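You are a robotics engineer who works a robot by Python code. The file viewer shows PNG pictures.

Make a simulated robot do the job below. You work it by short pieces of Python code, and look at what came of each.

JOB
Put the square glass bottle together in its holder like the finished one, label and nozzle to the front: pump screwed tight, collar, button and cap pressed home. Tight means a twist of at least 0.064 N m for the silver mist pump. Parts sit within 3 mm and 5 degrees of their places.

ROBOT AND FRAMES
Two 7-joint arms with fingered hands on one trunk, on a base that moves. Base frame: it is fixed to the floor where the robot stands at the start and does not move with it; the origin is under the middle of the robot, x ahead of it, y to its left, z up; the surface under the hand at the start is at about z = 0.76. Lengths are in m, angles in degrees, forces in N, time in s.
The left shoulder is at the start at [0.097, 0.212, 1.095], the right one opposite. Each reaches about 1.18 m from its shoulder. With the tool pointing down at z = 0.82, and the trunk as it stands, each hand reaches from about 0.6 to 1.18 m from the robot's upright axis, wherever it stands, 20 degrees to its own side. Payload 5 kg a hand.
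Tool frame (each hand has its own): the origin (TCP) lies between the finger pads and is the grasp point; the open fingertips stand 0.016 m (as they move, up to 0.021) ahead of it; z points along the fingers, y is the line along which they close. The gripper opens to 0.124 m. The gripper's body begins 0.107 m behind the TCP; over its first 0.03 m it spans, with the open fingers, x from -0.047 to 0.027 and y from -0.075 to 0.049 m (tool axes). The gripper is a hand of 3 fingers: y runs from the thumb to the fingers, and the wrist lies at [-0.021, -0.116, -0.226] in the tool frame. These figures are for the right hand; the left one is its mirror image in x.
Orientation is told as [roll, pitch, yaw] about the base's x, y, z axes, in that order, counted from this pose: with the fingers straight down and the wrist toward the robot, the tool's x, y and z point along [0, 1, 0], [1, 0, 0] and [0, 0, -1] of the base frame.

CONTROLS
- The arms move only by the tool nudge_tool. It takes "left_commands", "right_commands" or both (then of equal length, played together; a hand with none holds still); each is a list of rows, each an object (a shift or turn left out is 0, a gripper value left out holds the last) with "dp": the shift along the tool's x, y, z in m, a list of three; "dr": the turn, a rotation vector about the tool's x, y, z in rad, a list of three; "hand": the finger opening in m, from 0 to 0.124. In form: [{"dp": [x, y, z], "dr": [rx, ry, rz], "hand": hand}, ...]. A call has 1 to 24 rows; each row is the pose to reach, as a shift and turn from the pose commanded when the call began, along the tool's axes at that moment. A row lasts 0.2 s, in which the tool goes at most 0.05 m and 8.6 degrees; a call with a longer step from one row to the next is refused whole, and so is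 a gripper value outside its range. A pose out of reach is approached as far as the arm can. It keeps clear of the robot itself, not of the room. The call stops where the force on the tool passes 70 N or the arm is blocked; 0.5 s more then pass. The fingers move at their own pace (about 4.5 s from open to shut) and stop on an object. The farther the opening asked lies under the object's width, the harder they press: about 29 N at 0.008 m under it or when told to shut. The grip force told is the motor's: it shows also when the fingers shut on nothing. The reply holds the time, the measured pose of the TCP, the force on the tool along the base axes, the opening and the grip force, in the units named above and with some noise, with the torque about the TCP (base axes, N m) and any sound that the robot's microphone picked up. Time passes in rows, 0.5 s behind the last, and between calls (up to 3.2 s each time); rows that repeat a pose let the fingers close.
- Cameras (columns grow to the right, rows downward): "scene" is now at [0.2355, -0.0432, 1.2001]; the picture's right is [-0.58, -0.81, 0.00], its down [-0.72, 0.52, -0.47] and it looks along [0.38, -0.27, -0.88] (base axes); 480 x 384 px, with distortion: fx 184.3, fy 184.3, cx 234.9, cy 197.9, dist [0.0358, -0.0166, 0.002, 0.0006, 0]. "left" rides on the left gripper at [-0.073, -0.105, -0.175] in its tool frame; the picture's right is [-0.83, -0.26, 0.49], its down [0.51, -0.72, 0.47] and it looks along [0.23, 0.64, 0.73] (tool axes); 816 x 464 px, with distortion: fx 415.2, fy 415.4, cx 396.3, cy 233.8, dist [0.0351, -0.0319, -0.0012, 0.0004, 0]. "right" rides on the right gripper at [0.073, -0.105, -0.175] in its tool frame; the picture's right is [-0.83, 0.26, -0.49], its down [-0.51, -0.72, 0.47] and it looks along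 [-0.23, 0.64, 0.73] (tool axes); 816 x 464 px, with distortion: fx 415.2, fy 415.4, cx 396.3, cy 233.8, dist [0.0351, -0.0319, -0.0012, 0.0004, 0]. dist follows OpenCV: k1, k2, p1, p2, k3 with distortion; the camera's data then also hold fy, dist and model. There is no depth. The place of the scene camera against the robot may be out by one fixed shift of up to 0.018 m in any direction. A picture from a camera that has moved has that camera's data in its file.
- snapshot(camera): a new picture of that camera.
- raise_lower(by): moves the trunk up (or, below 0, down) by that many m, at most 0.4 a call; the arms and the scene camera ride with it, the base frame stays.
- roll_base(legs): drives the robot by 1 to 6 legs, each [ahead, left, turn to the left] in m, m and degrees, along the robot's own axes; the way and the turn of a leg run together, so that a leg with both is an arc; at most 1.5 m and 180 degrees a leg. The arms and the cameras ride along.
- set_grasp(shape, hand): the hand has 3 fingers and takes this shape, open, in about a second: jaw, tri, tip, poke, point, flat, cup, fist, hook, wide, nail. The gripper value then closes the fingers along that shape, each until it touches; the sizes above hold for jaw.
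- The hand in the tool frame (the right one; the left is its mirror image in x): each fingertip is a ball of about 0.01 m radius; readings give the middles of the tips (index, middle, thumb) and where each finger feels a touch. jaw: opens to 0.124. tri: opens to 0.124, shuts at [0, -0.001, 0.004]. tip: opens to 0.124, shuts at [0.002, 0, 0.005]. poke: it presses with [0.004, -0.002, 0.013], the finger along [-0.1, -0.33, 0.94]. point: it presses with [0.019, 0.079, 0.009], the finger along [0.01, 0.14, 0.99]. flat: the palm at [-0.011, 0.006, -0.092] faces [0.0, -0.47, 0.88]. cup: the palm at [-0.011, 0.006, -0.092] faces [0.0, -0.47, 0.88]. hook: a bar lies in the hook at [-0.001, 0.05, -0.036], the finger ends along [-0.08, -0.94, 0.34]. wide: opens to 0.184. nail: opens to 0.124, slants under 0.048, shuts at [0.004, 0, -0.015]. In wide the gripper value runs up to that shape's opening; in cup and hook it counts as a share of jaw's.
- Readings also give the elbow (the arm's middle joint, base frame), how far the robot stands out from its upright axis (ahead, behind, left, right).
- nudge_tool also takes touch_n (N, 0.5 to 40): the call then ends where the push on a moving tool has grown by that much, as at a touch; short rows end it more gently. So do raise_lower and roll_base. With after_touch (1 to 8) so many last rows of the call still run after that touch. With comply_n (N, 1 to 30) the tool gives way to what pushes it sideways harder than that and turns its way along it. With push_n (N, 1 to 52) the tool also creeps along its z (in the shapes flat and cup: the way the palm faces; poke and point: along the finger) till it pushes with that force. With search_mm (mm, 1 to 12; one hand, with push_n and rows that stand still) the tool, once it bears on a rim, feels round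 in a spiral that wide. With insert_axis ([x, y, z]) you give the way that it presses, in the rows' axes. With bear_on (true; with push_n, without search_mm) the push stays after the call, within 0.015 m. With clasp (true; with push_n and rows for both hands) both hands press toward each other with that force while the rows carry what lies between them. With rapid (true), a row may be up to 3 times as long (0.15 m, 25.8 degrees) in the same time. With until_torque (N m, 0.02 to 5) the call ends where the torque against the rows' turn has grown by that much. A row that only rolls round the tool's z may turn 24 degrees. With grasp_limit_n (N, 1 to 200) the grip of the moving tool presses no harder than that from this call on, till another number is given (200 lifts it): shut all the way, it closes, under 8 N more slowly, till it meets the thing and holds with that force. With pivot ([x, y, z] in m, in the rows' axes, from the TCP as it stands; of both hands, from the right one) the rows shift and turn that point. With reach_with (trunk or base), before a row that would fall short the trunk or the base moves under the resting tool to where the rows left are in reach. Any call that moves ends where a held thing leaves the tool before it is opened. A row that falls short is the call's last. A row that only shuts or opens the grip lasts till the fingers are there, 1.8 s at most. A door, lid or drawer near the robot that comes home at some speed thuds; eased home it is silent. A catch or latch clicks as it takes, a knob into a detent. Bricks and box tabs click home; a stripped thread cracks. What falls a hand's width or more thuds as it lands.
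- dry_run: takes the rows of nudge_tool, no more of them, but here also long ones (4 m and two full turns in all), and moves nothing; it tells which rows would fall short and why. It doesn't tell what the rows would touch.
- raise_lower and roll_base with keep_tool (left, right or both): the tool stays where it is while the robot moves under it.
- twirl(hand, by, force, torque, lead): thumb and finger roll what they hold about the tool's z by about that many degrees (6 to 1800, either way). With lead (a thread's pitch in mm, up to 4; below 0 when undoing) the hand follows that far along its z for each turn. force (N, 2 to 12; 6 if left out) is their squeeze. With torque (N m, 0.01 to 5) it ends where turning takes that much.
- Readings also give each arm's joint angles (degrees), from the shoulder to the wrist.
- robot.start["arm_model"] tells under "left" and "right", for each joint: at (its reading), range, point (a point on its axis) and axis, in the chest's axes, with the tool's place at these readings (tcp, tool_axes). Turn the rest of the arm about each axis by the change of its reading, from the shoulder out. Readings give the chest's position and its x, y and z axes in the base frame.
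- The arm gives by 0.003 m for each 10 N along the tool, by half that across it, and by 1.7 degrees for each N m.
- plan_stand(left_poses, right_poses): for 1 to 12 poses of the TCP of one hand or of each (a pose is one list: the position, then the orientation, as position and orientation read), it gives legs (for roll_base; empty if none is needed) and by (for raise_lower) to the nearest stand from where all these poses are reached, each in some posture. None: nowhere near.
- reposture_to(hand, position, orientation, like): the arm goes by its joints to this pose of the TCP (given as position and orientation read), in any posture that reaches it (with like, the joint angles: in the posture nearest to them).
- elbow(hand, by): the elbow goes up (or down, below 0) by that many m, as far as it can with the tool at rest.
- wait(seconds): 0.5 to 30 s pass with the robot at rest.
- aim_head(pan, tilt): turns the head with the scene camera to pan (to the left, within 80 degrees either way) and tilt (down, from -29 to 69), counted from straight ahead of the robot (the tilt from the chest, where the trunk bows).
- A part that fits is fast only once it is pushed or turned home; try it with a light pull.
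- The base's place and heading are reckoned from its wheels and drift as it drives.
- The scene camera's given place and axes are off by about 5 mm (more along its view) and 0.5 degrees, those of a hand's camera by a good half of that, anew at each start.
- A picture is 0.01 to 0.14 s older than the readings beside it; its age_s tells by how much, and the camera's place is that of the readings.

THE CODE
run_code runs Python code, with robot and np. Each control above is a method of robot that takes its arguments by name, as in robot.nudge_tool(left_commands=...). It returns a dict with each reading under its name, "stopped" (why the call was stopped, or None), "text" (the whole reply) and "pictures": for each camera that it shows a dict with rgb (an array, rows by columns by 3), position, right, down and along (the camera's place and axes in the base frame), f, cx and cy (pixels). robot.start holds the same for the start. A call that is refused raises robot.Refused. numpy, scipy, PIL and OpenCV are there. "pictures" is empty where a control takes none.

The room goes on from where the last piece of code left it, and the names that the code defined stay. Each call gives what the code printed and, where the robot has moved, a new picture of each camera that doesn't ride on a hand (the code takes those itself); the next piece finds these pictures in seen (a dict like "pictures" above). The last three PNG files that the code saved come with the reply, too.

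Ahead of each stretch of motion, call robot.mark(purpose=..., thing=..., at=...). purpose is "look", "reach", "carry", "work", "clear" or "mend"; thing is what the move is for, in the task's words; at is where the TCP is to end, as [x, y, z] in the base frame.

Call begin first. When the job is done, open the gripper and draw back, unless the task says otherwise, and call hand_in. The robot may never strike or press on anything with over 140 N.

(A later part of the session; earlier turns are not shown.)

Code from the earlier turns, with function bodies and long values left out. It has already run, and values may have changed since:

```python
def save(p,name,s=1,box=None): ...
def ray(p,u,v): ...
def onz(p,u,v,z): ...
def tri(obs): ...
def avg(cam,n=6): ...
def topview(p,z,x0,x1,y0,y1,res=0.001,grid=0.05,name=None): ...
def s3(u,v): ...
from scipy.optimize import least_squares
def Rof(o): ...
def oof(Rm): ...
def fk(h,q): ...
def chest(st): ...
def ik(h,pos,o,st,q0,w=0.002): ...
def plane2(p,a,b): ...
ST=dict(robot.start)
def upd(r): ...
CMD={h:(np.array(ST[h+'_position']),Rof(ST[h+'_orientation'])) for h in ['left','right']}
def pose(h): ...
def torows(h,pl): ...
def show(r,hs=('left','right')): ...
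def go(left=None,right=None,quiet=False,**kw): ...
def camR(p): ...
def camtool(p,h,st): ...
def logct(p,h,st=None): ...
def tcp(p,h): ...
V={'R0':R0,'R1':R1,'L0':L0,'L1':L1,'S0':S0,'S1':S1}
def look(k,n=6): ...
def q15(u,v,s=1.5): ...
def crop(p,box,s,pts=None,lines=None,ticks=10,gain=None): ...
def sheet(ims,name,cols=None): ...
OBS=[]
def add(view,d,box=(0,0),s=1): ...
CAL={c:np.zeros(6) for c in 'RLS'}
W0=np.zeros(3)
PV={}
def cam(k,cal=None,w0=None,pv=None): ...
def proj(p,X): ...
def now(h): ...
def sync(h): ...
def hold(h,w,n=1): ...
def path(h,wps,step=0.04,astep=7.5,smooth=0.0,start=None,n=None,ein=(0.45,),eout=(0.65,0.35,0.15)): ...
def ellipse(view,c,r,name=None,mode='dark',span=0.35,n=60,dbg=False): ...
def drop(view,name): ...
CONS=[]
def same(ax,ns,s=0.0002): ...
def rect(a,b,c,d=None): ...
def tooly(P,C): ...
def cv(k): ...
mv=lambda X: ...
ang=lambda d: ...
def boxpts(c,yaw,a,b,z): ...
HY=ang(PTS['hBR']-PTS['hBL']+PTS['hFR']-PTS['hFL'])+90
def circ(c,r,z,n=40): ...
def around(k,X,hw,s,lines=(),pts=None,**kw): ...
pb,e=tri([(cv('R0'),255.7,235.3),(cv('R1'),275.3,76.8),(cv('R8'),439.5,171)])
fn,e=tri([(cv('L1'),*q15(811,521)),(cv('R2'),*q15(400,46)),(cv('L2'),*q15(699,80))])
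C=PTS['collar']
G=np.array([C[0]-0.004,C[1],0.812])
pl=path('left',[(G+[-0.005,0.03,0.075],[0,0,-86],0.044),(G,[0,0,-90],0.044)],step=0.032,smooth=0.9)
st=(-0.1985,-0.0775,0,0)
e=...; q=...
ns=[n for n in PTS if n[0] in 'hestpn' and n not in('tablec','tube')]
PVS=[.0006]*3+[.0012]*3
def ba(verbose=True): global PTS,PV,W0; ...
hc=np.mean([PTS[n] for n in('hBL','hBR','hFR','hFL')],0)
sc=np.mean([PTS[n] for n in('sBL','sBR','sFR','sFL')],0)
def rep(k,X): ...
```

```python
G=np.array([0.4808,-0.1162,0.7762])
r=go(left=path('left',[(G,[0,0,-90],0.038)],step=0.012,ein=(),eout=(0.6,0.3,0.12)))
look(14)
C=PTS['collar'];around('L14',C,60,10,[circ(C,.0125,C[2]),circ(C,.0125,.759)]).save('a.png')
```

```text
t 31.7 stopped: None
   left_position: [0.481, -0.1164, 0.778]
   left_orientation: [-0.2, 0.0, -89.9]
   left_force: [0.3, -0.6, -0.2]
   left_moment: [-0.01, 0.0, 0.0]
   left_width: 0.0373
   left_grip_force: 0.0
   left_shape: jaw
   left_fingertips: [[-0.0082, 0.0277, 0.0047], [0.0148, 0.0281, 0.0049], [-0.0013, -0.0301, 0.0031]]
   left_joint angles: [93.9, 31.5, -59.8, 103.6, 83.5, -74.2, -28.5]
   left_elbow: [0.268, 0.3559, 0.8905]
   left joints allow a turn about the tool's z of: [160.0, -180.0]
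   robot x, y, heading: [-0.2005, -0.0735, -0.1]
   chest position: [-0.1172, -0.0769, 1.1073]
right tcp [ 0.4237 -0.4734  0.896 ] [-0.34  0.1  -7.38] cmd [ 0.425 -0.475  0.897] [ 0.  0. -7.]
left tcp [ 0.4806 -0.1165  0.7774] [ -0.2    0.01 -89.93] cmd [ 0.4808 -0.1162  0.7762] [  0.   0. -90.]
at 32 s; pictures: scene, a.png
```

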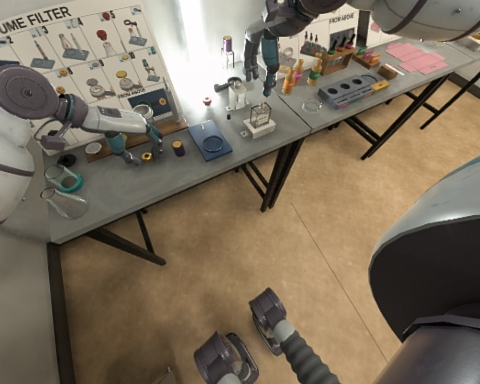

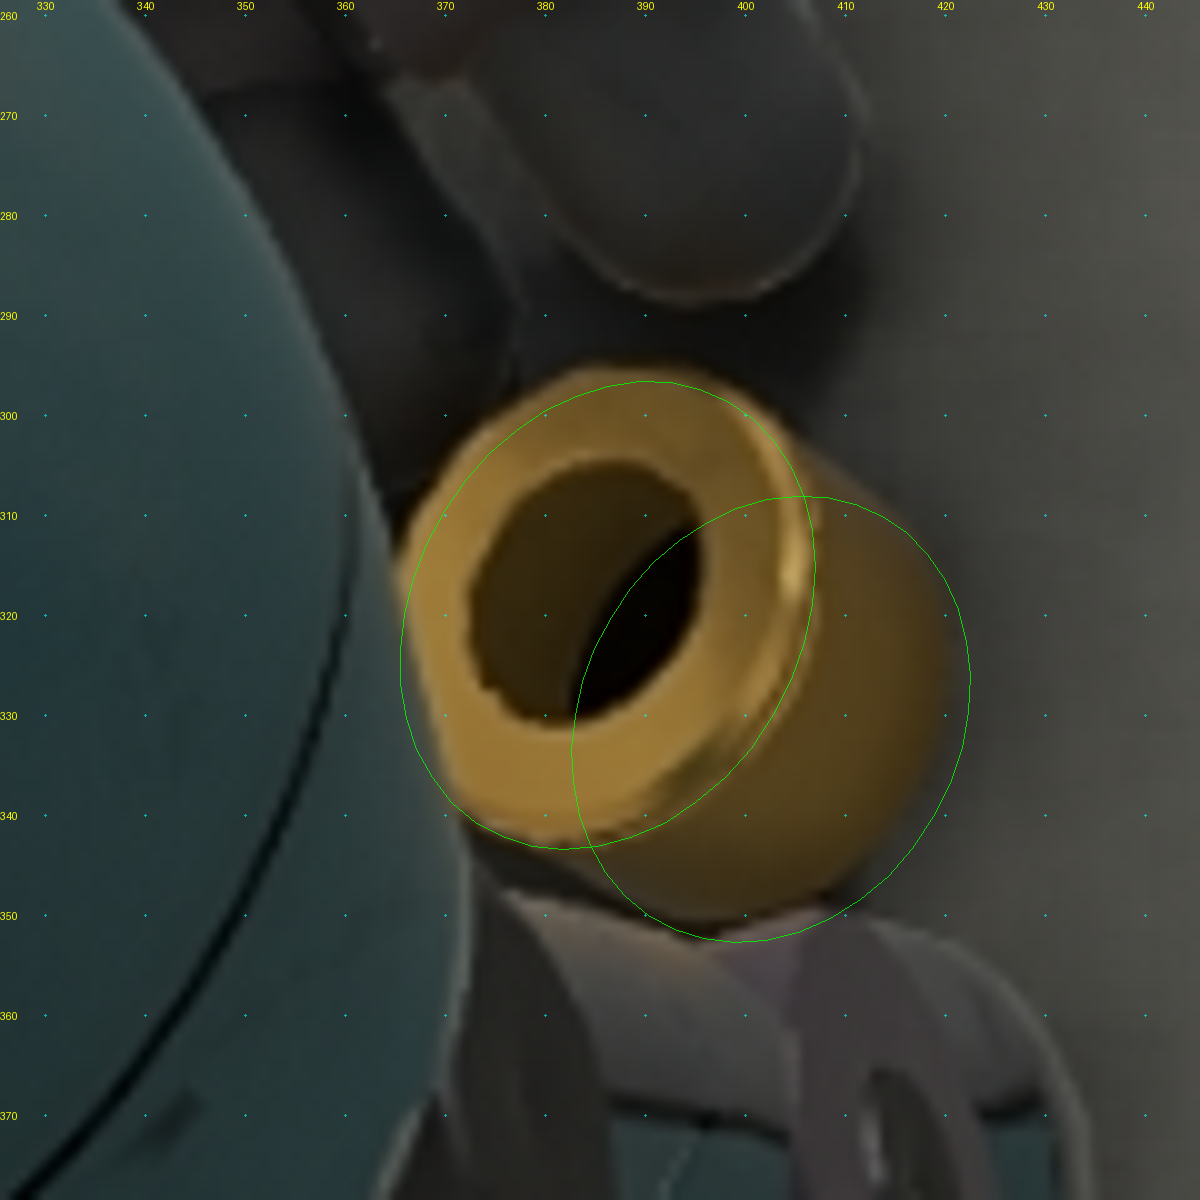

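```python
r=go(left=hold('left',0.0),grasp_limit_n=15)
look(15)
around('L15',C,60,10,[circ(C,.0125,C[2]),circ(C,.0125,.759)]).save('a.png')
```

```text
t 33.4 stopped: None
   left_position: [0.4809, -0.1166, 0.7782]
   left_orientation: [-0.1, 0.0, -89.9]
   left_force: [0.1, 0.8, 0.2]
   left_mean force: [-0.02, -0.01, 0.16]
   left_moment: [0.02, 0.01, 0.0]
   left_width: 0.0147
   left_grip_force: 14.6
   left_shape: jaw
   left_fingertips: [[-0.0084, 0.0124, 0.003], [0.0158, 0.0191, 0.005], [-0.0009, -0.0183, 0.0026]]
   left_touch: [[-0.0032, 0.0072, 0.0047], [0.0133, 0.0127, 0.0048], [0.0029, -0.0105, 0.0025]]
   left_joint angles: [93.9, 31.5, -59.8, 103.6, 83.5, -74.2, -28.4]
   left_elbow: [0.268, 0.3559, 0.8905]
   left joints allow a turn about the tool's z of: [160.0, -180.0]
   robot x, y, heading: [-0.2005, -0.0735, -0.1]
   chest position: [-0.1173, -0.0769, 1.1073]
right tcp [ 0.4237 -0.4733  0.8959] [-0.35  0.12 -7.37] cmd [ 0.425 -0.475  0.897] [ 0.  0. -7.]
left tcp [ 0.4806 -0.1167  0.7777] [ -0.18  -0.   -89.93] cmd [ 0.4808 -0.1162  0.7762] [  0.   0. -90.]
at 33 s; pictures: scene, a.png
```

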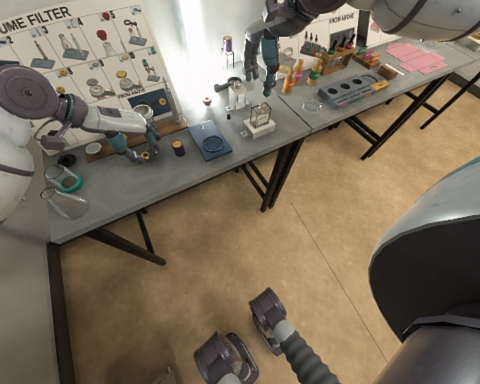

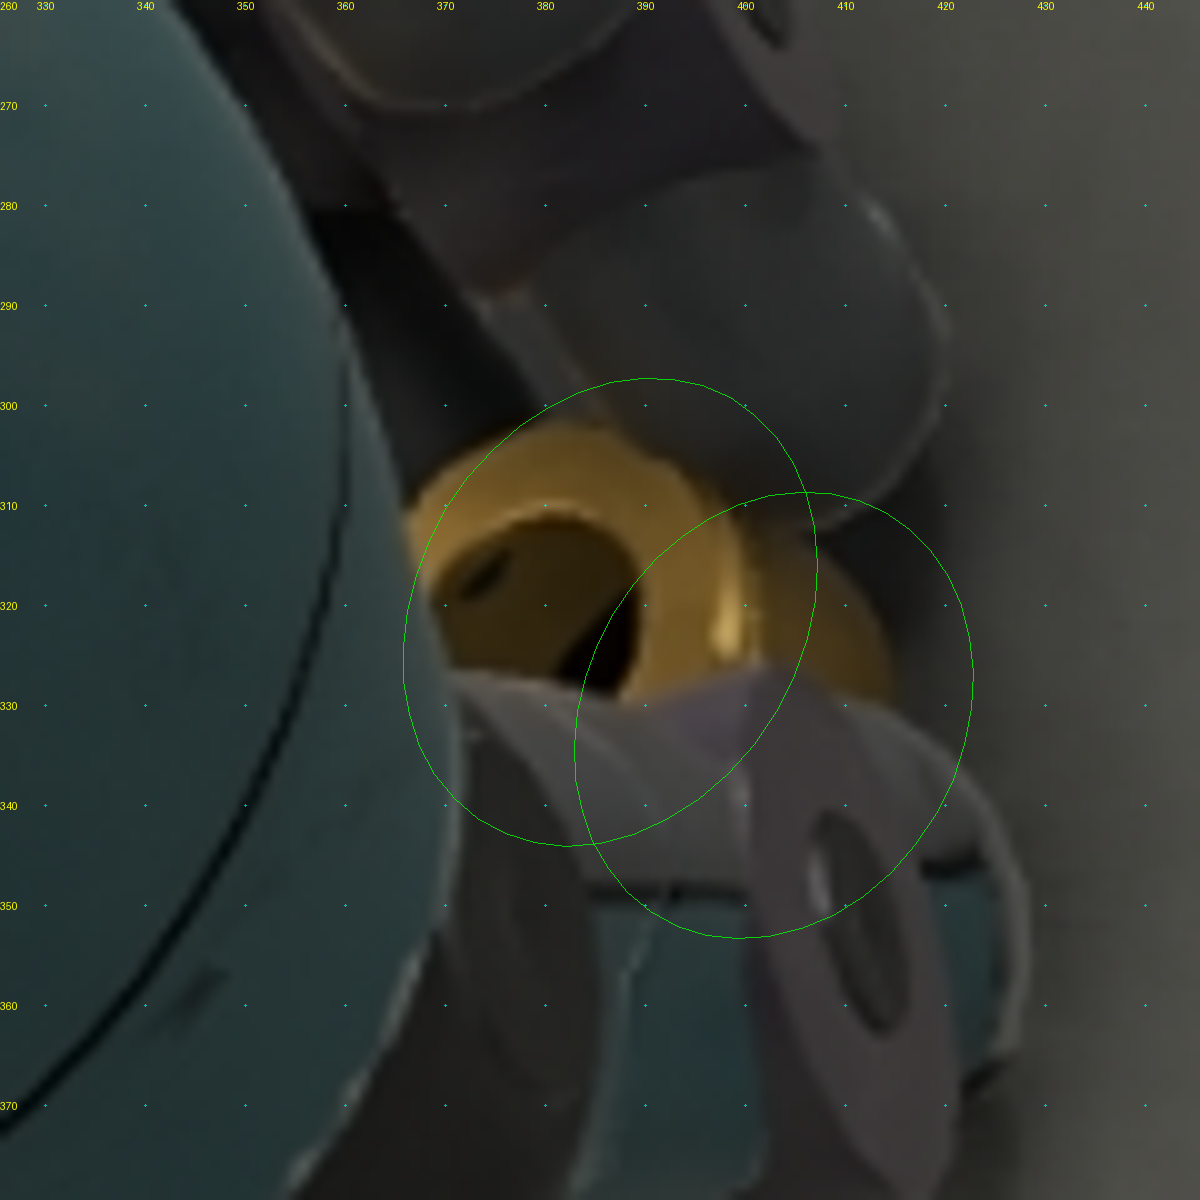

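```python
Hv=np.array([0.45,-0.262,0.895])
pl=path('left',[([0.4808,-0.1162,0.86],[0,0,-90]),(Hv,[0,0,-90])],step=0.03,smooth=1.0,ein=(0.25,0.6))
print(len(pl),robot.dry_run(left_commands=torows('left',pl))['text'])
robot.mark(purpose='carry',thing='collar',at=Hv.tolist())
r=go(left=pl)
look(16)
save(V['L16'],'l.png',1.5);save(V['R16'],'r.png',1.5)
ns=[n for n in PTS if n[0] in 'hestpn' and n not in('tablec','tube')]
around('L16',hc+[0,0,0.03],75,9,[boxpts(hc,HY,.0315,.0515,.8365)],pts=[PTS[n] for n in ns]).save('a.png')
```

```text
11 every row is in reach
left fingertips at the last pose, as now bent (base frame): [[0.442, -0.274, 0.892], [0.466, -0.281, 0.891], [0.449, -0.244, 0.893]]
t 36.0 stopped: None
   left_position: [0.4491, -0.2603, 0.8964]
   left_orientation: [-0.2, 0.0, -89.9]
   left_force: [-0.2, -0.4, 0.7]
   left_moment: [-0.01, 0.0, -0.04]
   left_width: 0.0146
   left_grip_force: 15.4
   left_shape: jaw
   left_fingertips: [[-0.0086, 0.0109, 0.0041], [0.0158, 0.0191, 0.005], [0.0, -0.0188, 0.0027]]
   left_touch: [[-0.004, 0.007, 0.0038], [0.014, 0.0126, 0.0044], [0.0022, -0.0104, 0.0031]]
   left_joint angles: [105.0, 16.6, -61.4, 101.6, 81.8, -78.7, -12.6]
   left_elbow: [0.3421, 0.239, 0.9463]
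   left joints allow a turn about the tool's z of: [160.0, -200.0]
   robot x, y, heading: [-0.2004, -0.0735, -0.1]
   chest position: [-0.1158, -0.0781, 1.1069]
right tcp [ 0.4239 -0.4732  0.8958] [-0.36  0.13 -7.36] cmd [ 0.425 -0.475  0.897] [ 0.  0. -7.]
left tcp [ 0.4502 -0.2603  0.8967] [ -0.15   0.15 -89.91] cmd [ 0.45  -0.262  0.895] [  0.   0. -90.]
at 36 s; pictures: scene, l.png, r.png, a.png
```

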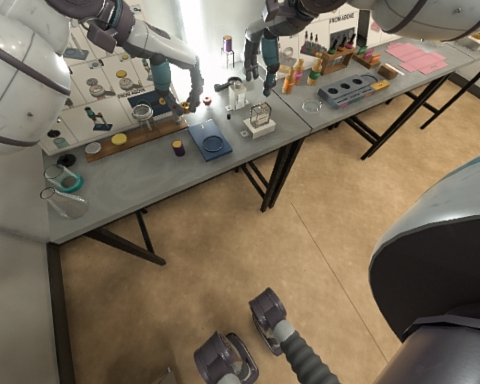

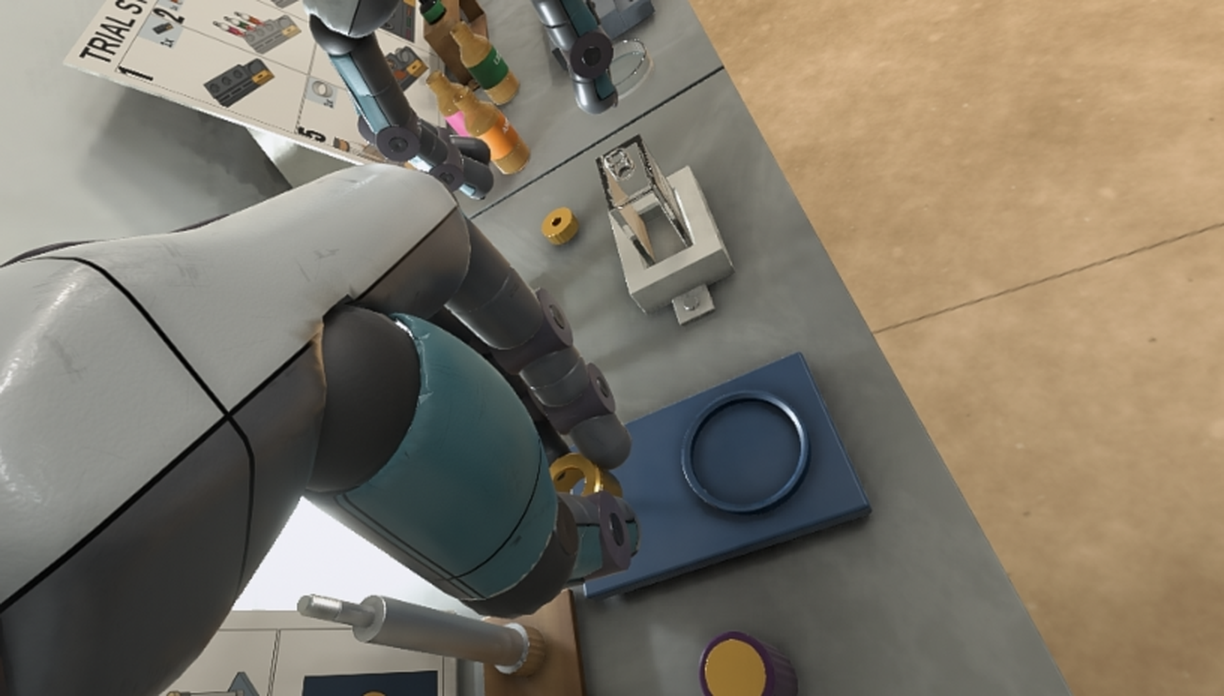

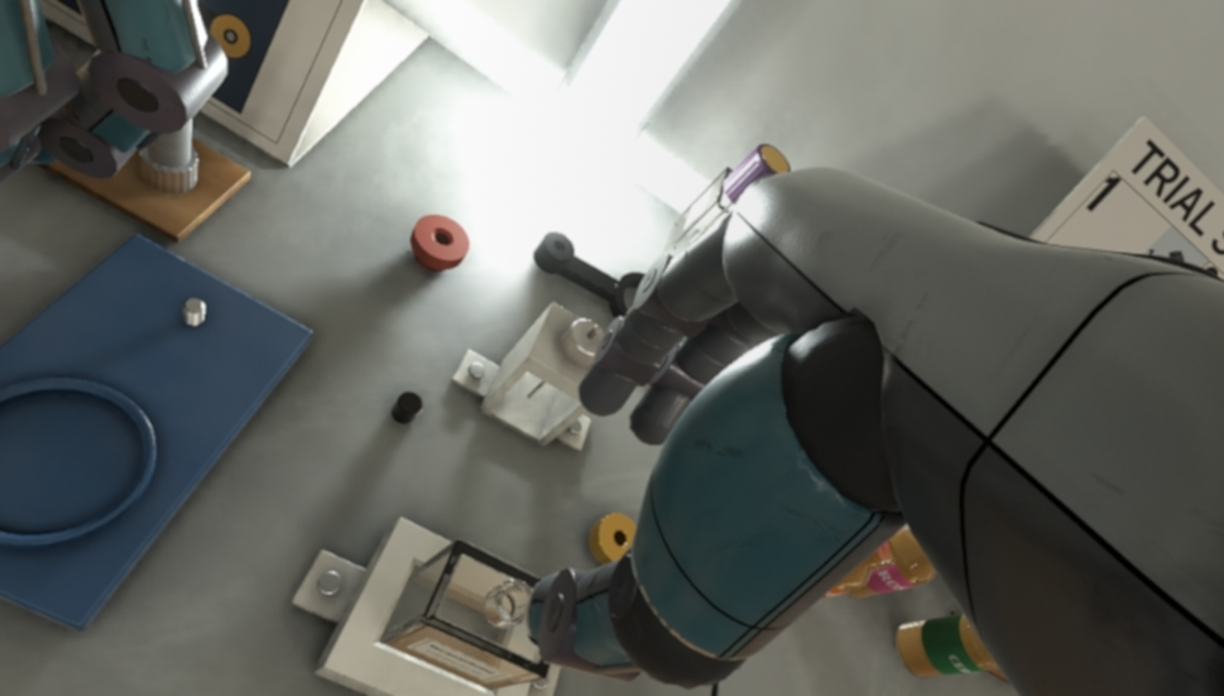

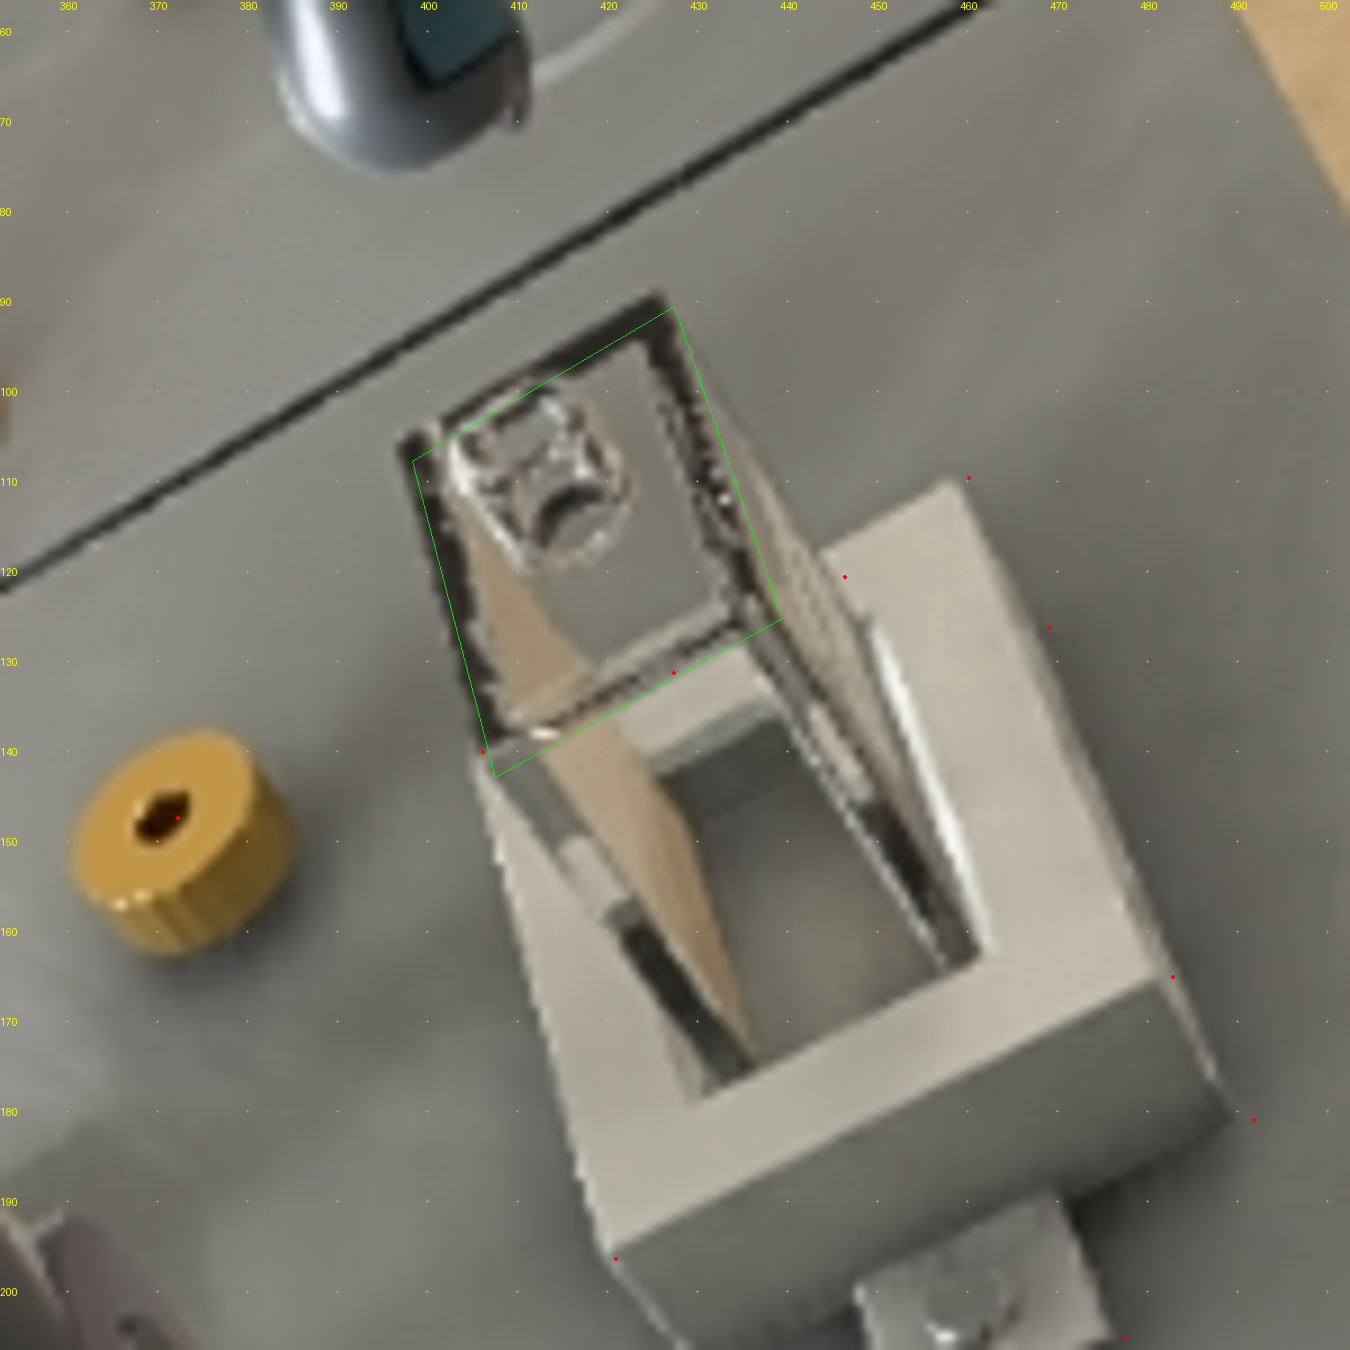

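```python
add('L16',dict(hBL=(419.4,196),hFL=(480.8,165),hFR=(458.3,109.4),hBR=(404.7,140),hbFL=(489.8,181),nut=(370.6,147.3),eLf=(475.8,205),nBR=(396,105.7),nFR=(426,88.3),nFL=(438.3,123.7),nBL=(405.7,141.3)))
add('R12',dict(nBL=(303.3,358.3),nFL=(278.5,412.5),nFR=(363.3,452.3)))
robot.mark(purpose='reach',thing='silver mist pump',at=[0.529,-0.481,0.842])
r=upd(robot.set_grasp(shape='tip',hand='right'));show(r,('right',))
G=np.array([0.5285,-0.4812,0.878])
pr=path('right',[(G+[-0.02,0,0.012],[0,0,-7],0.036),(G,[0,0,-7],0.036)],n=12,smooth=0.3)
r=go(right=pr)
look(17)
save(V['R17'],'r.png',1.5)
ns=[n for n in PTS if n[0] in 'hestpn' and n not in('tablec',)]
around('R17',sc+[0,0,0.0],70,9,[circ(pb,.0102,0.8395),circ(pb,.0102,sc[2])],pts=[PTS[n] for n in ns]).save('a.png')
```

```text
t 36.9 stopped: None
   right_position: [0.4246, -0.4721, 0.895]
   right_orientation: [-0.3, 0.3, -7.4]
   right_force: [-0.2, 0.0, 0.3]
   right_moment: [0.0, -0.03, -0.01]
   right_width: 0.1158
   right_grip_force: 0.0
   right_shape: tip
   right_fingertips: [[-0.0003, 0.0698, 0.0039], [-0.0136, -0.003, -0.0518], [-0.0001, -0.0707, 0.0021]]
   right_joint angles: [-29.0, 94.6, 67.6, 130.6, 62.7, -69.4, 57.5]
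   right_elbow: [-0.0349, -0.7629, 1.1129]
   robot x, y, heading: [-0.2005, -0.0735, -0.1]
   chest position: [-0.1158, -0.0781, 1.107]
t 39.6 stopped: None
   right_position: [0.5286, -0.4818, 0.8771]
   right_orientation: [-0.3, 0.3, -7.4]
   right_force: [0.3, 0.0, -0.6]
   right_moment: [0.02, -0.02, -0.02]
   right_width: 0.0358
   right_grip_force: 0.1
   right_shape: tip
   right_fingertips: [[0.0008, 0.0271, 0.0044], [-0.0127, -0.0044, -0.0557], [-0.0004, -0.0291, 0.0035]]
   right_joint angles: [-33.4, 105.4, 66.9, 115.9, 63.5, -62.0, 56.2]
   right_elbow: [0.05, -0.7422, 1.1358]
   right joints allow a turn about the tool's z of: [140.0, -210.0]
   robot x, y, heading: [-0.2005, -0.0735, -0.1]
   chest position: [-0.1158, -0.0781, 1.1073]
right tcp [ 0.5279 -0.4801  0.8762] [-0.36  0.24 -7.33] cmd [ 0.5285 -0.4812  0.878 ] [ 0.  0. -7.]
left tcp [ 0.4501 -0.2602  0.8966] [ -0.12   0.12 -89.93] cmd [ 0.45  -0.262  0.895] [  0.   0. -90.]
at 40 s; pictures: scene, r.png, a.png
```

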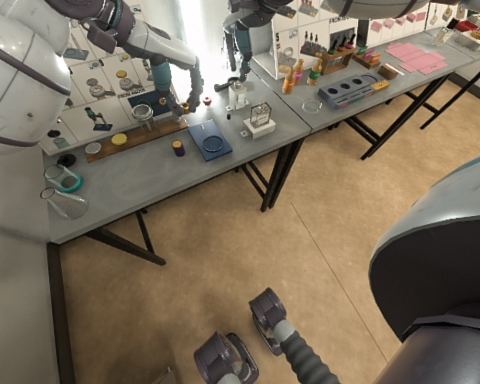

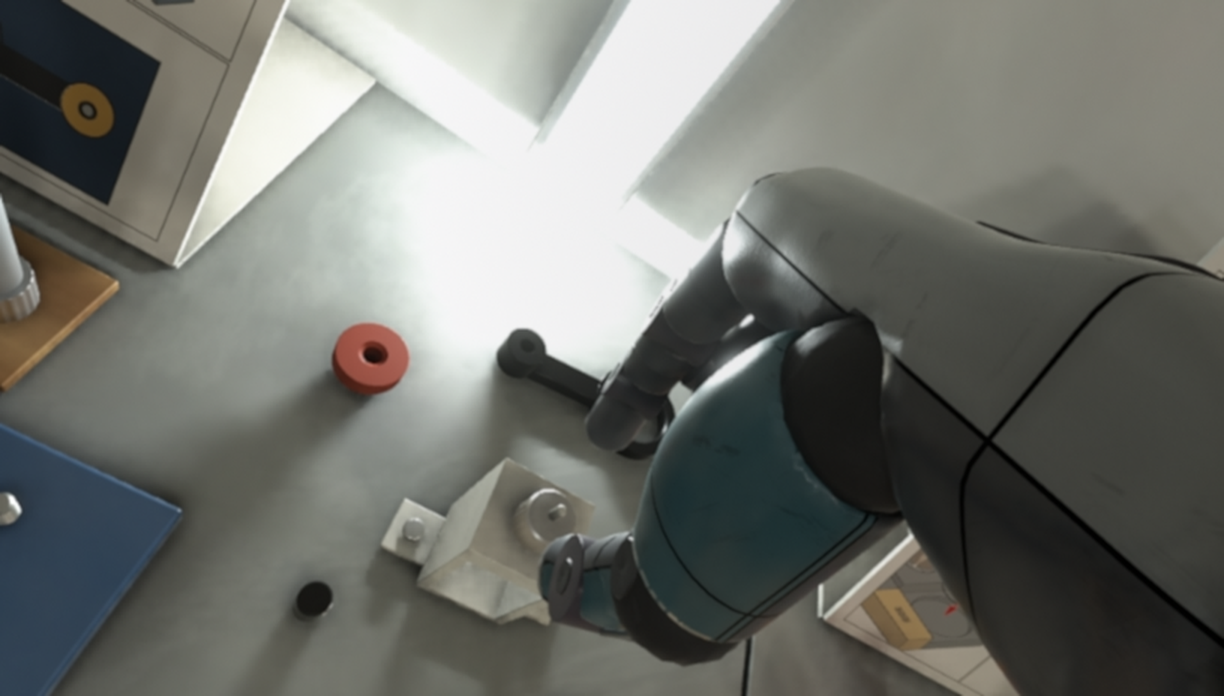

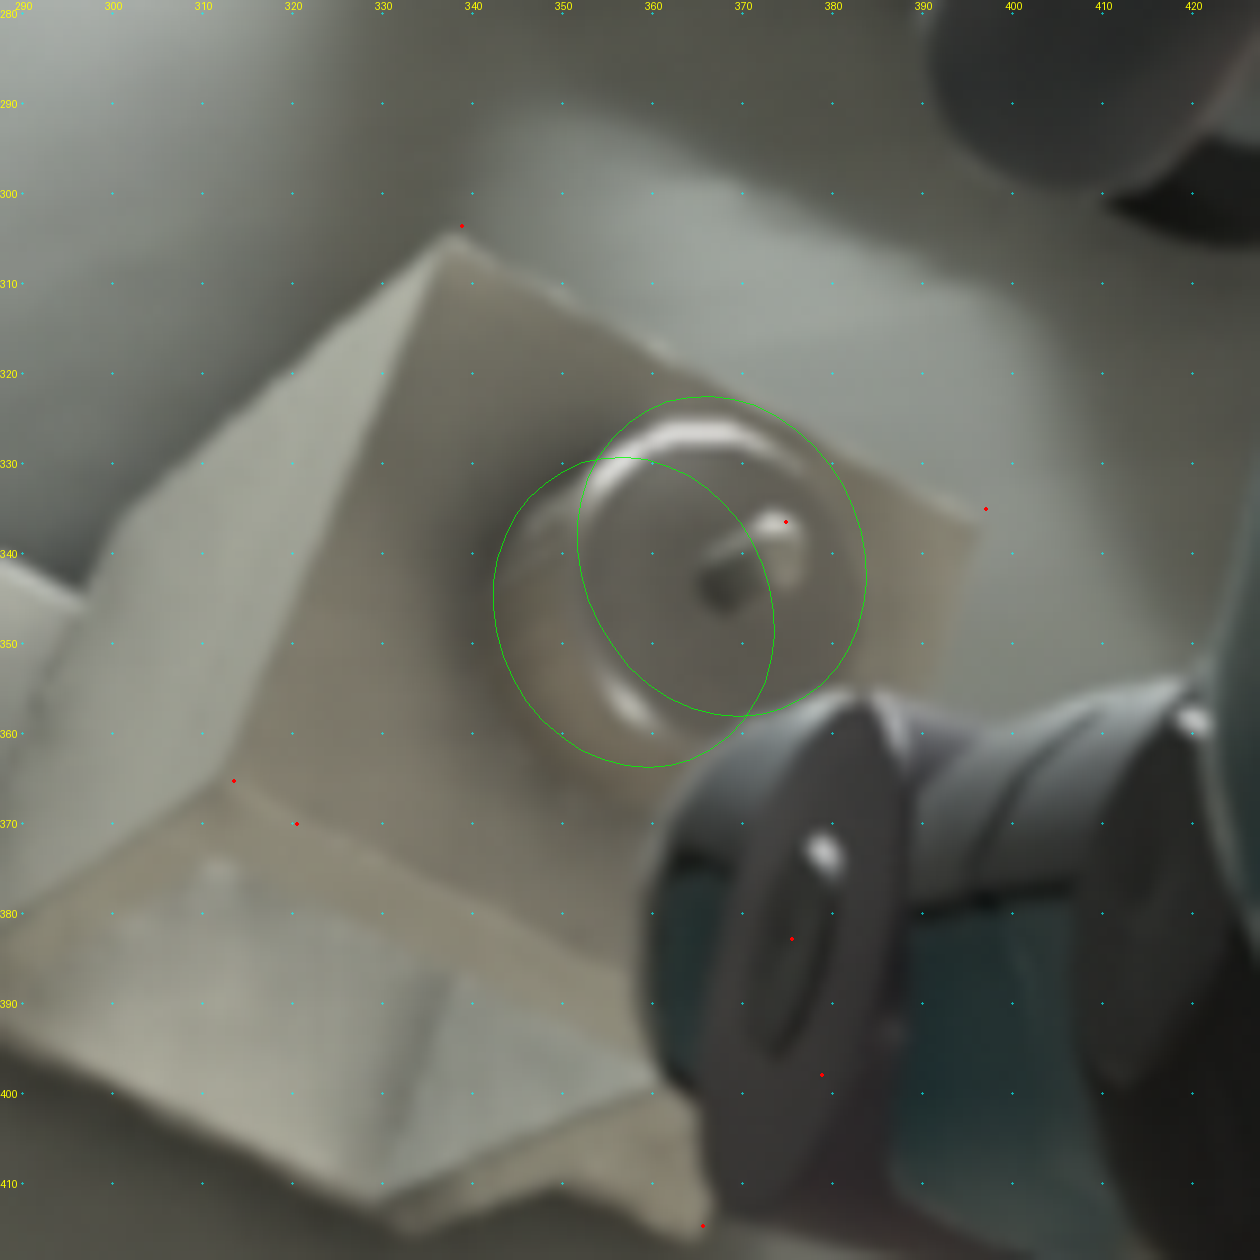

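```python
add('R17',dict(sBL=(337.7,303.7),sBR=(396.5,336.3),sFL=(311.5,365.3),stem=(374.2,338.7),tRf=(365.3,416.5)))
add('R17',dict(tLb=(406,498),tLf=(381,544),red=(374,353),pBR=(182,510)),s=1.5)
drop('R0','sFR');drop('R0','hFR')
ba()
hc=np.mean([PTS[n] for n in('hBL','hBR','hFR','hFL')],0);sc=np.mean([PTS[n] for n in('sBL','sBR','sFR','sFL')],0)
print(hc,sc,[(n,PTS[n]) for n in('stem','tube','hbFL','nBL','nFL','nFR')],(PTS['nBL']+PTS['nFR'])/2)
def tw(k,X):
    """tool point -> world, by the fitted pose of view k"""
    h={'R':'right','L':'left'}[k[0]];t,Rm=tcp(V[k],h);a,b=cv(k),cam(k)
    return (np.array(X)@Rm.T+t-b['position'])@camR(b)@camR(a).T+a['position']
def wt(k,X):
    h={'R':'right','L':'left'}[k[0]];t,Rm=tcp(V[k],h);return (rep(k,X)-t)@Rm
def ball(k,X,r):
    d=X-cv(k)['position'];d/=np.linalg.norm(d);a=np.cross(d,[0,0,1]);a/=np.linalg.norm(a);b=np.cross(d,a);t=np.linspace(0,2*np.pi,41)[:,None]
    return X+r*(np.cos(t)*a+np.sin(t)*b)
print('stem in tool',wt('R17',PTS['stem']),wt('R17',sc))
ims=[]
for k in('R3','R5','R17','L13','L14','L16'):
    h={'R':'right','L':'left'}[k[0]];tips=tw(k,V[k]['st'][h+'_fingertips'])
    ims.append(around(k,tips[0],30,8,[ball(k,t,.0088) for t in tips],gain=True))
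sheet(ims,'a.png',3)
tips=tw('R12',V['R16']['st']['right_fingertips'])
around('L16',tips.mean(0),80,7,[ball('L16',t,.0088) for t in tips]).save('b.png')
```

```text
cal [-0.0001 -0.0012  0.0026  0.0009 -0.0026  0.0048 -0.0002 -0.0001 -0.0014
 -0.0003  0.0026  0.0003 -0.0008  0.0011  0.0022] 
sd [0.001  0.001  0.0013 0.0017 0.0016 0.0014 0.0011 0.001  0.0013 0.0017
 0.0018 0.0014 0.0011 0.0011 0.0016] rms 0.29255255395016627
{'L1': [-0.4, 0.1, 0.1, 0.1, 0.8, -0.1], 'L13': [0.5, -0.5, 0.5, -0.7, -0.4, 0.8], 'L16': [-0.5, 0.2, -0.3, 0.7, 0.8, -0.5], 'L2': [0.0, -0.1, -0.1, -0.2, -0.5, -0.3], 'R0': [-0.0, 0.0, -0.1, -0.2, 0.6, 0.0], 'R1': [-0.9, -0.2, -0.6, -0.7, 1.0, -1.0], 'R12': [-0.0, 0.5, -0.2, 0.7, 0.6, 1.4], 'R17': [0.5, -0.2, 0.3, 0.5, -0.5, -0.0], 'R2': [0.7, -0.7, 0.5, -0.6, -1.4, -0.4], 'R3': [0.3, 0.5, 0.8, 1.4, -0.6, -0.3], 'R4': [-0.3, -0.9, 0.6, 0.3, 0.6, -0.8], 'R5': [-0.7, 0.3, -0.5, 0.1, 1.9, 0.6], 'R6': [0.6, 0.3, -0.2, -0.8, -0.4, 0.7], 'R8': [0.2, 0.5, -0.7, -0.3, -0.5, -0.2]}
big ('L2', 'bA') [-0.3  1.3]
big ('R1', 'red') [ 1.  -1.2]
[ 0.3941 -0.4672  0.7849] [ 0.5285 -0.4791  0.8265] [('stem', array([ 0.5293, -0.4792,  0.8479])), ('tube', array([ 0.5298, -0.4789,  0.7646])), ('hbFL', array([ 0.3674, -0.4219,  0.759 ])), ('nBL', array([ 0.4119, -0.4437,  0.838 ])), ('nFL', array([ 0.3812, -0.4393,  0.8384])), ('nFR', array([ 0.3741, -0.4905,  0.8387]))] [ 0.393  -0.4671  0.8383]
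stem in tool [0.0013 0.0007 0.0286] [0.0014 0.     0.05  ]
at 40 s; pictures: a.png, b.png
```

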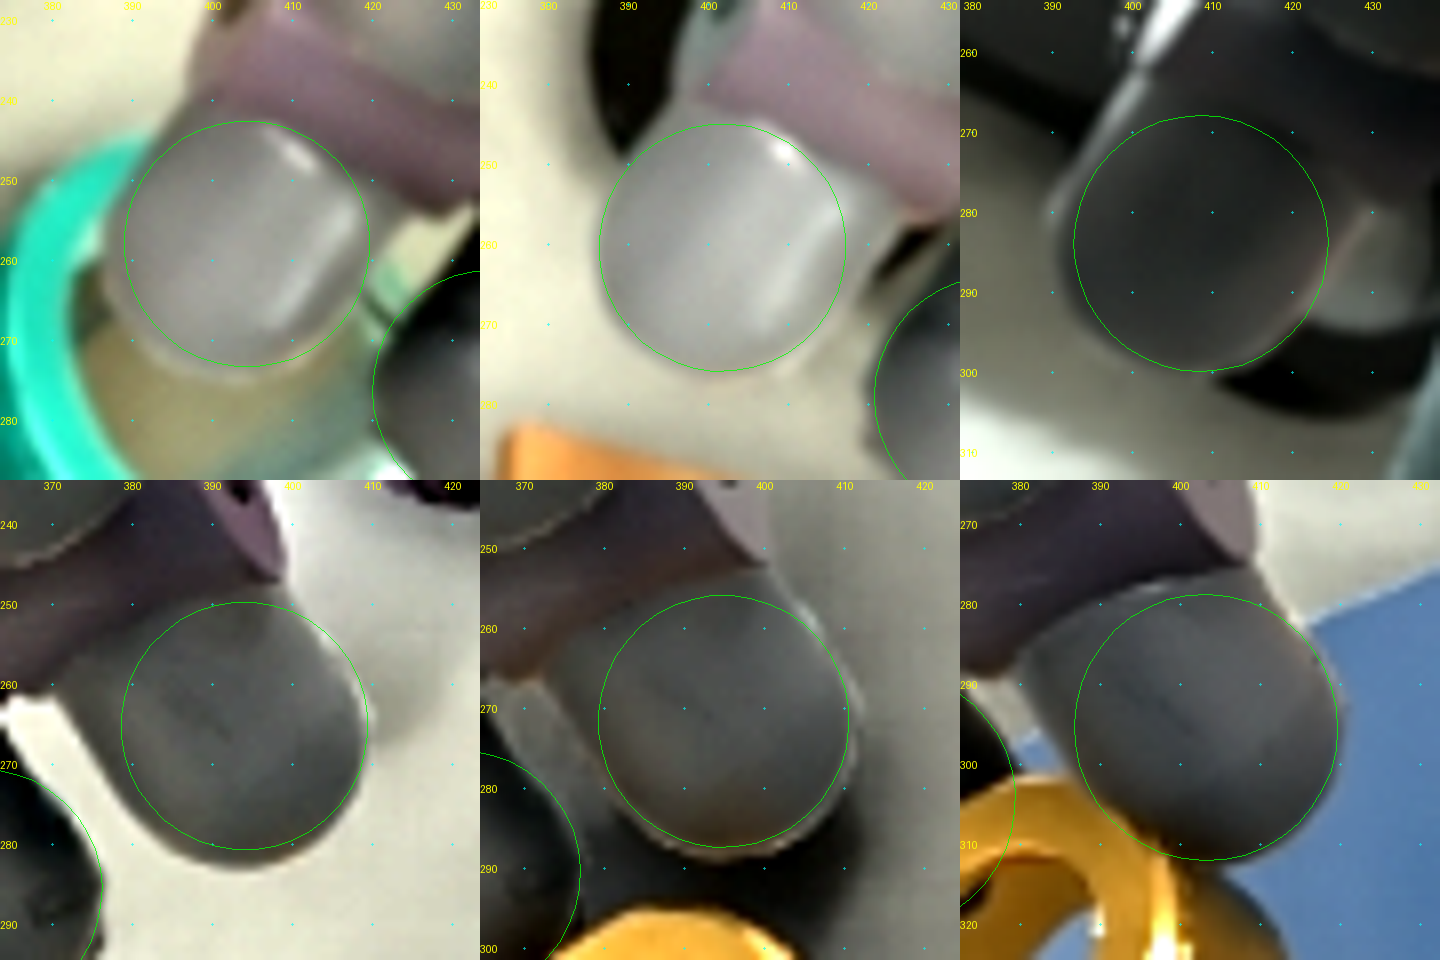

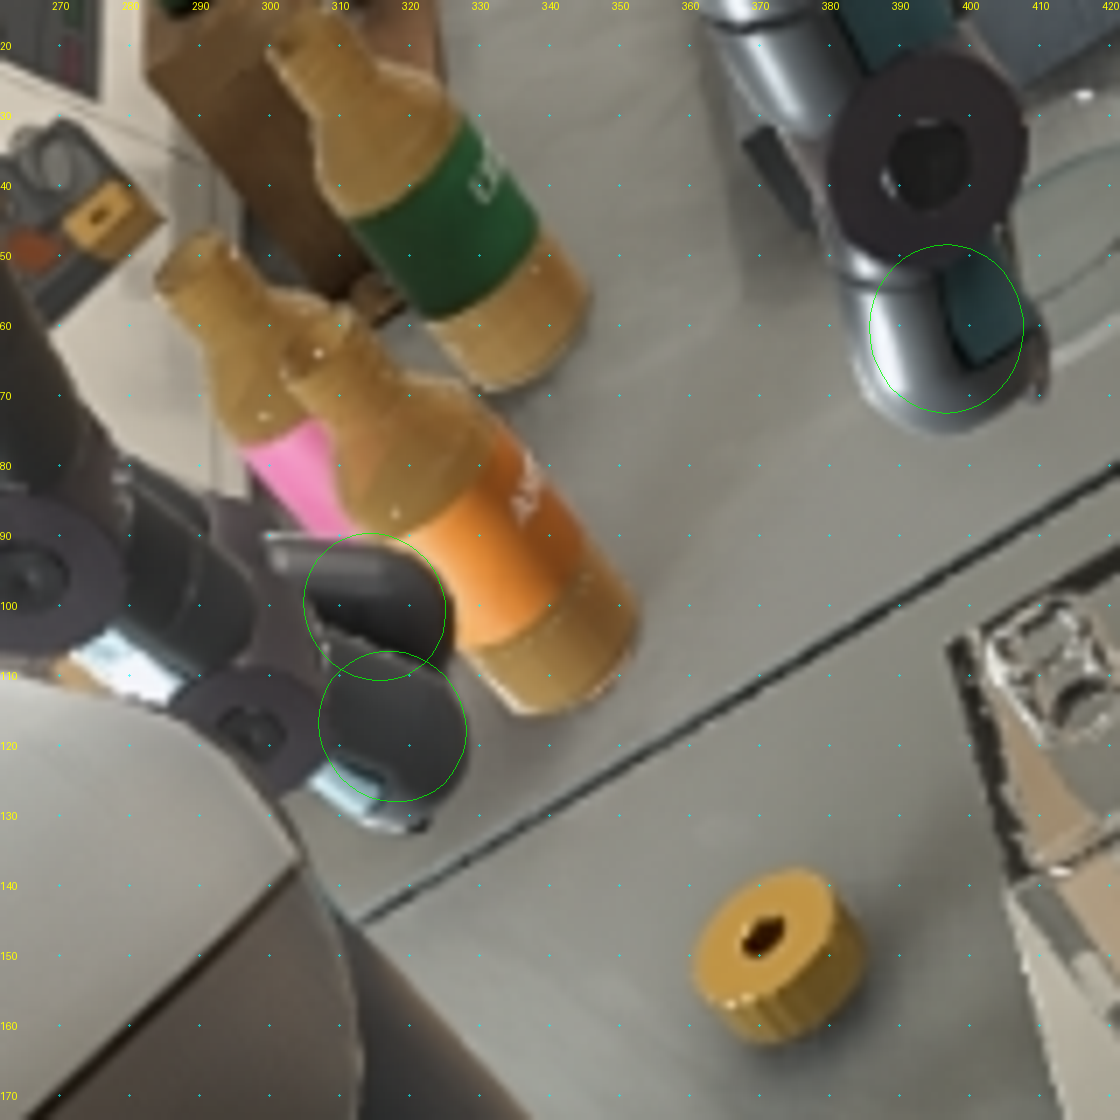

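```python
CMD['right']=(np.array([0.5282,-0.4803,0.8768]),Rof([-0.3,0.2,-7.3]))
G=np.array([0.5294,-0.4800,0.8365])
pr=path('right',[(np.r_[G[:2],0.846],[0,0,-7],0.029)],step=0.008,ein=(),eout=(0.5,))
pr+=[(np.r_[G[:2],z],pr[-1][1],0.029) for z in np.arange(0.8445,0.8365,-0.0012)]
pr+=[(pr[-1][0]+[0,0,0.0008],pr[-1][1],0.029)]
r=go(right=pr,touch_n=2.0,after_touch=1)
look(18)
pb=np.r_[PTS['stem'][:2],0.8392]
tips=tw('R18',ST['right_fingertips']);print(wt('R18',pb))
around('R18',pb,55,11,[circ(pb,.0102,0.8392),circ(pb,.0102,sc[2]),ball('R18',tips[0],.009)],pts=[PTS[n] for n in ns]).save('a.png')
```

```text
t 43.5 stopped: None
   right_position: [0.529, -0.4801, 0.8414]
   right_orientation: [0.1, 0.0, -6.9]
   right_force: [-0.5, 0.2, 0.5]
   right_moment: [-0.04, 0.0, 0.0]
   right_width: 0.0327
   right_grip_force: 6.7
   right_shape: tip
   right_fingertips: [[0.0023, 0.0238, 0.0043], [-0.0128, -0.0035, -0.0568], [-0.0005, -0.0242, 0.0024]]
   right_joint angles: [-35.6, 105.6, 64.5, 115.7, 60.2, -58.0, 58.2]
   right_elbow: [0.055, -0.7416, 1.1296]
   right joints allow a turn about the tool's z of: [120.0, -210.0]
   a touch in row 12; it went on from row 13
   robot x, y, heading: [-0.2004, -0.0735, -0.1]
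   chest position: [-0.1159, -0.0781, 1.1073]
right tcp [ 0.5295 -0.48    0.8409] [ 0.11  0.   -6.87] cmd [ 0.5294 -0.48    0.8381] [ 0.  0. -7.]
left tcp [ 0.4499 -0.2601  0.8966] [ -0.13   0.1  -89.93] cmd [ 0.45  -0.262  0.895] [  0.   0. -90.]
[ 0.0008 -0.0003  0.0017]
at 44 s; pictures: scene, a.png
```

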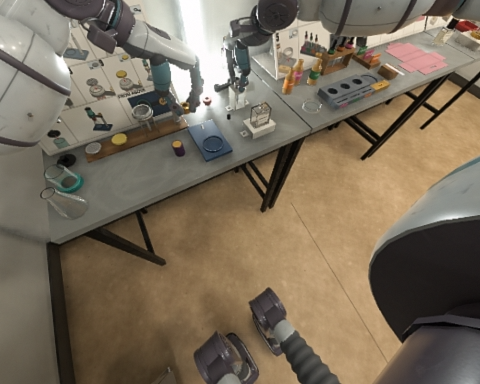

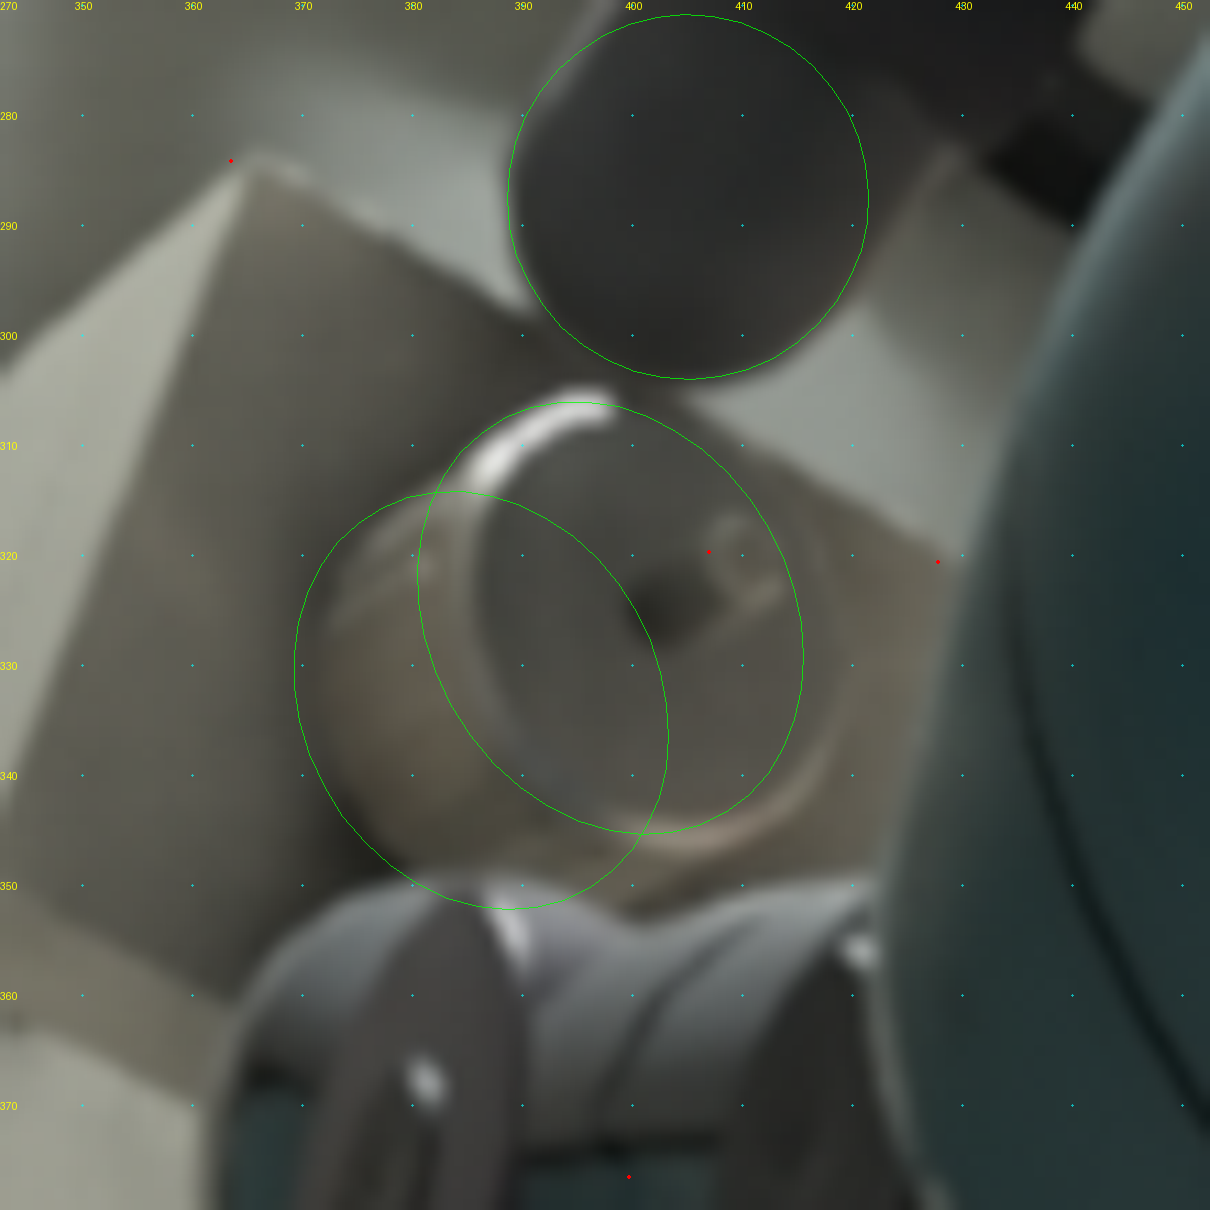

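```python
def intool(k,u,v,z):
    o,d=ray(cv(k),u,v);a=wt(k,o);b=wt(k,o+d)-a;return a+b*(z-a[2])/b[2]
print(intool('R18',401,326,0.0014),intool('R18',410.3,320.3,-0.007))
sync('right');p0,Rm=CMD['right']
p1=p0+Rm@[-0.0014,0.0003,-0.0002]
r=go(right=[(p1,Rm,0.029),(p1,Rm,0.0)],grasp_limit_n=8)
look(19)
tips=tw('R19',ST['right_fingertips'])
around('R19',pb,55,11,[circ(pb,.0102,0.8392),circ(pb,.0102,sc[2]),ball('R19',tips[0],.009)],pts=[PTS[n] for n in ns]).save('a.png')
```

```text
[-0.0006 -0.0002  0.0014] [-0.001   0.0002 -0.007 ]
t 44.4 stopped: None
   right_position: [0.5296, -0.481, 0.8411]
   right_orientation: [0.2, -0.2, -6.8]
   right_force: [0.7, 1.6, 2.4]
   right_moment: [0.04, -0.11, 0.05]
   right_width: 0.0262
   right_grip_force: 8.1
   right_shape: tip
   right_fingertips: [[0.0029, 0.019, 0.0043], [-0.0135, -0.0043, -0.0681], [0.0013, -0.0204, 0.002]]
   right_touch: [[-0.0015, 0.0184, 0.0132], -, [-0.0055, -0.0175, 0.0101]]
   right_joint angles: [-35.5, 105.4, 64.5, 115.7, 60.2, -57.9, 58.1]
   right_elbow: [0.0527, -0.7427, 1.1325]
   right joints allow a turn about the tool's z of: [120.0, -210.0]
   robot x, y, heading: [-0.2005, -0.0735, -0.1]
   chest position: [-0.1159, -0.0777, 1.1073]
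right tcp [ 0.5306 -0.4796  0.841 ] [ 0.22 -0.19 -6.79] cmd [ 0.5296 -0.4814  0.8411] [ 0.11  0.   -6.87]
left tcp [ 0.4493 -0.2597  0.8965] [ -0.13  -0.04 -89.9 ] cmd [ 0.45  -0.262  0.895] [  0.   0. -90.]
at 44 s; pictures: scene, a.png
```

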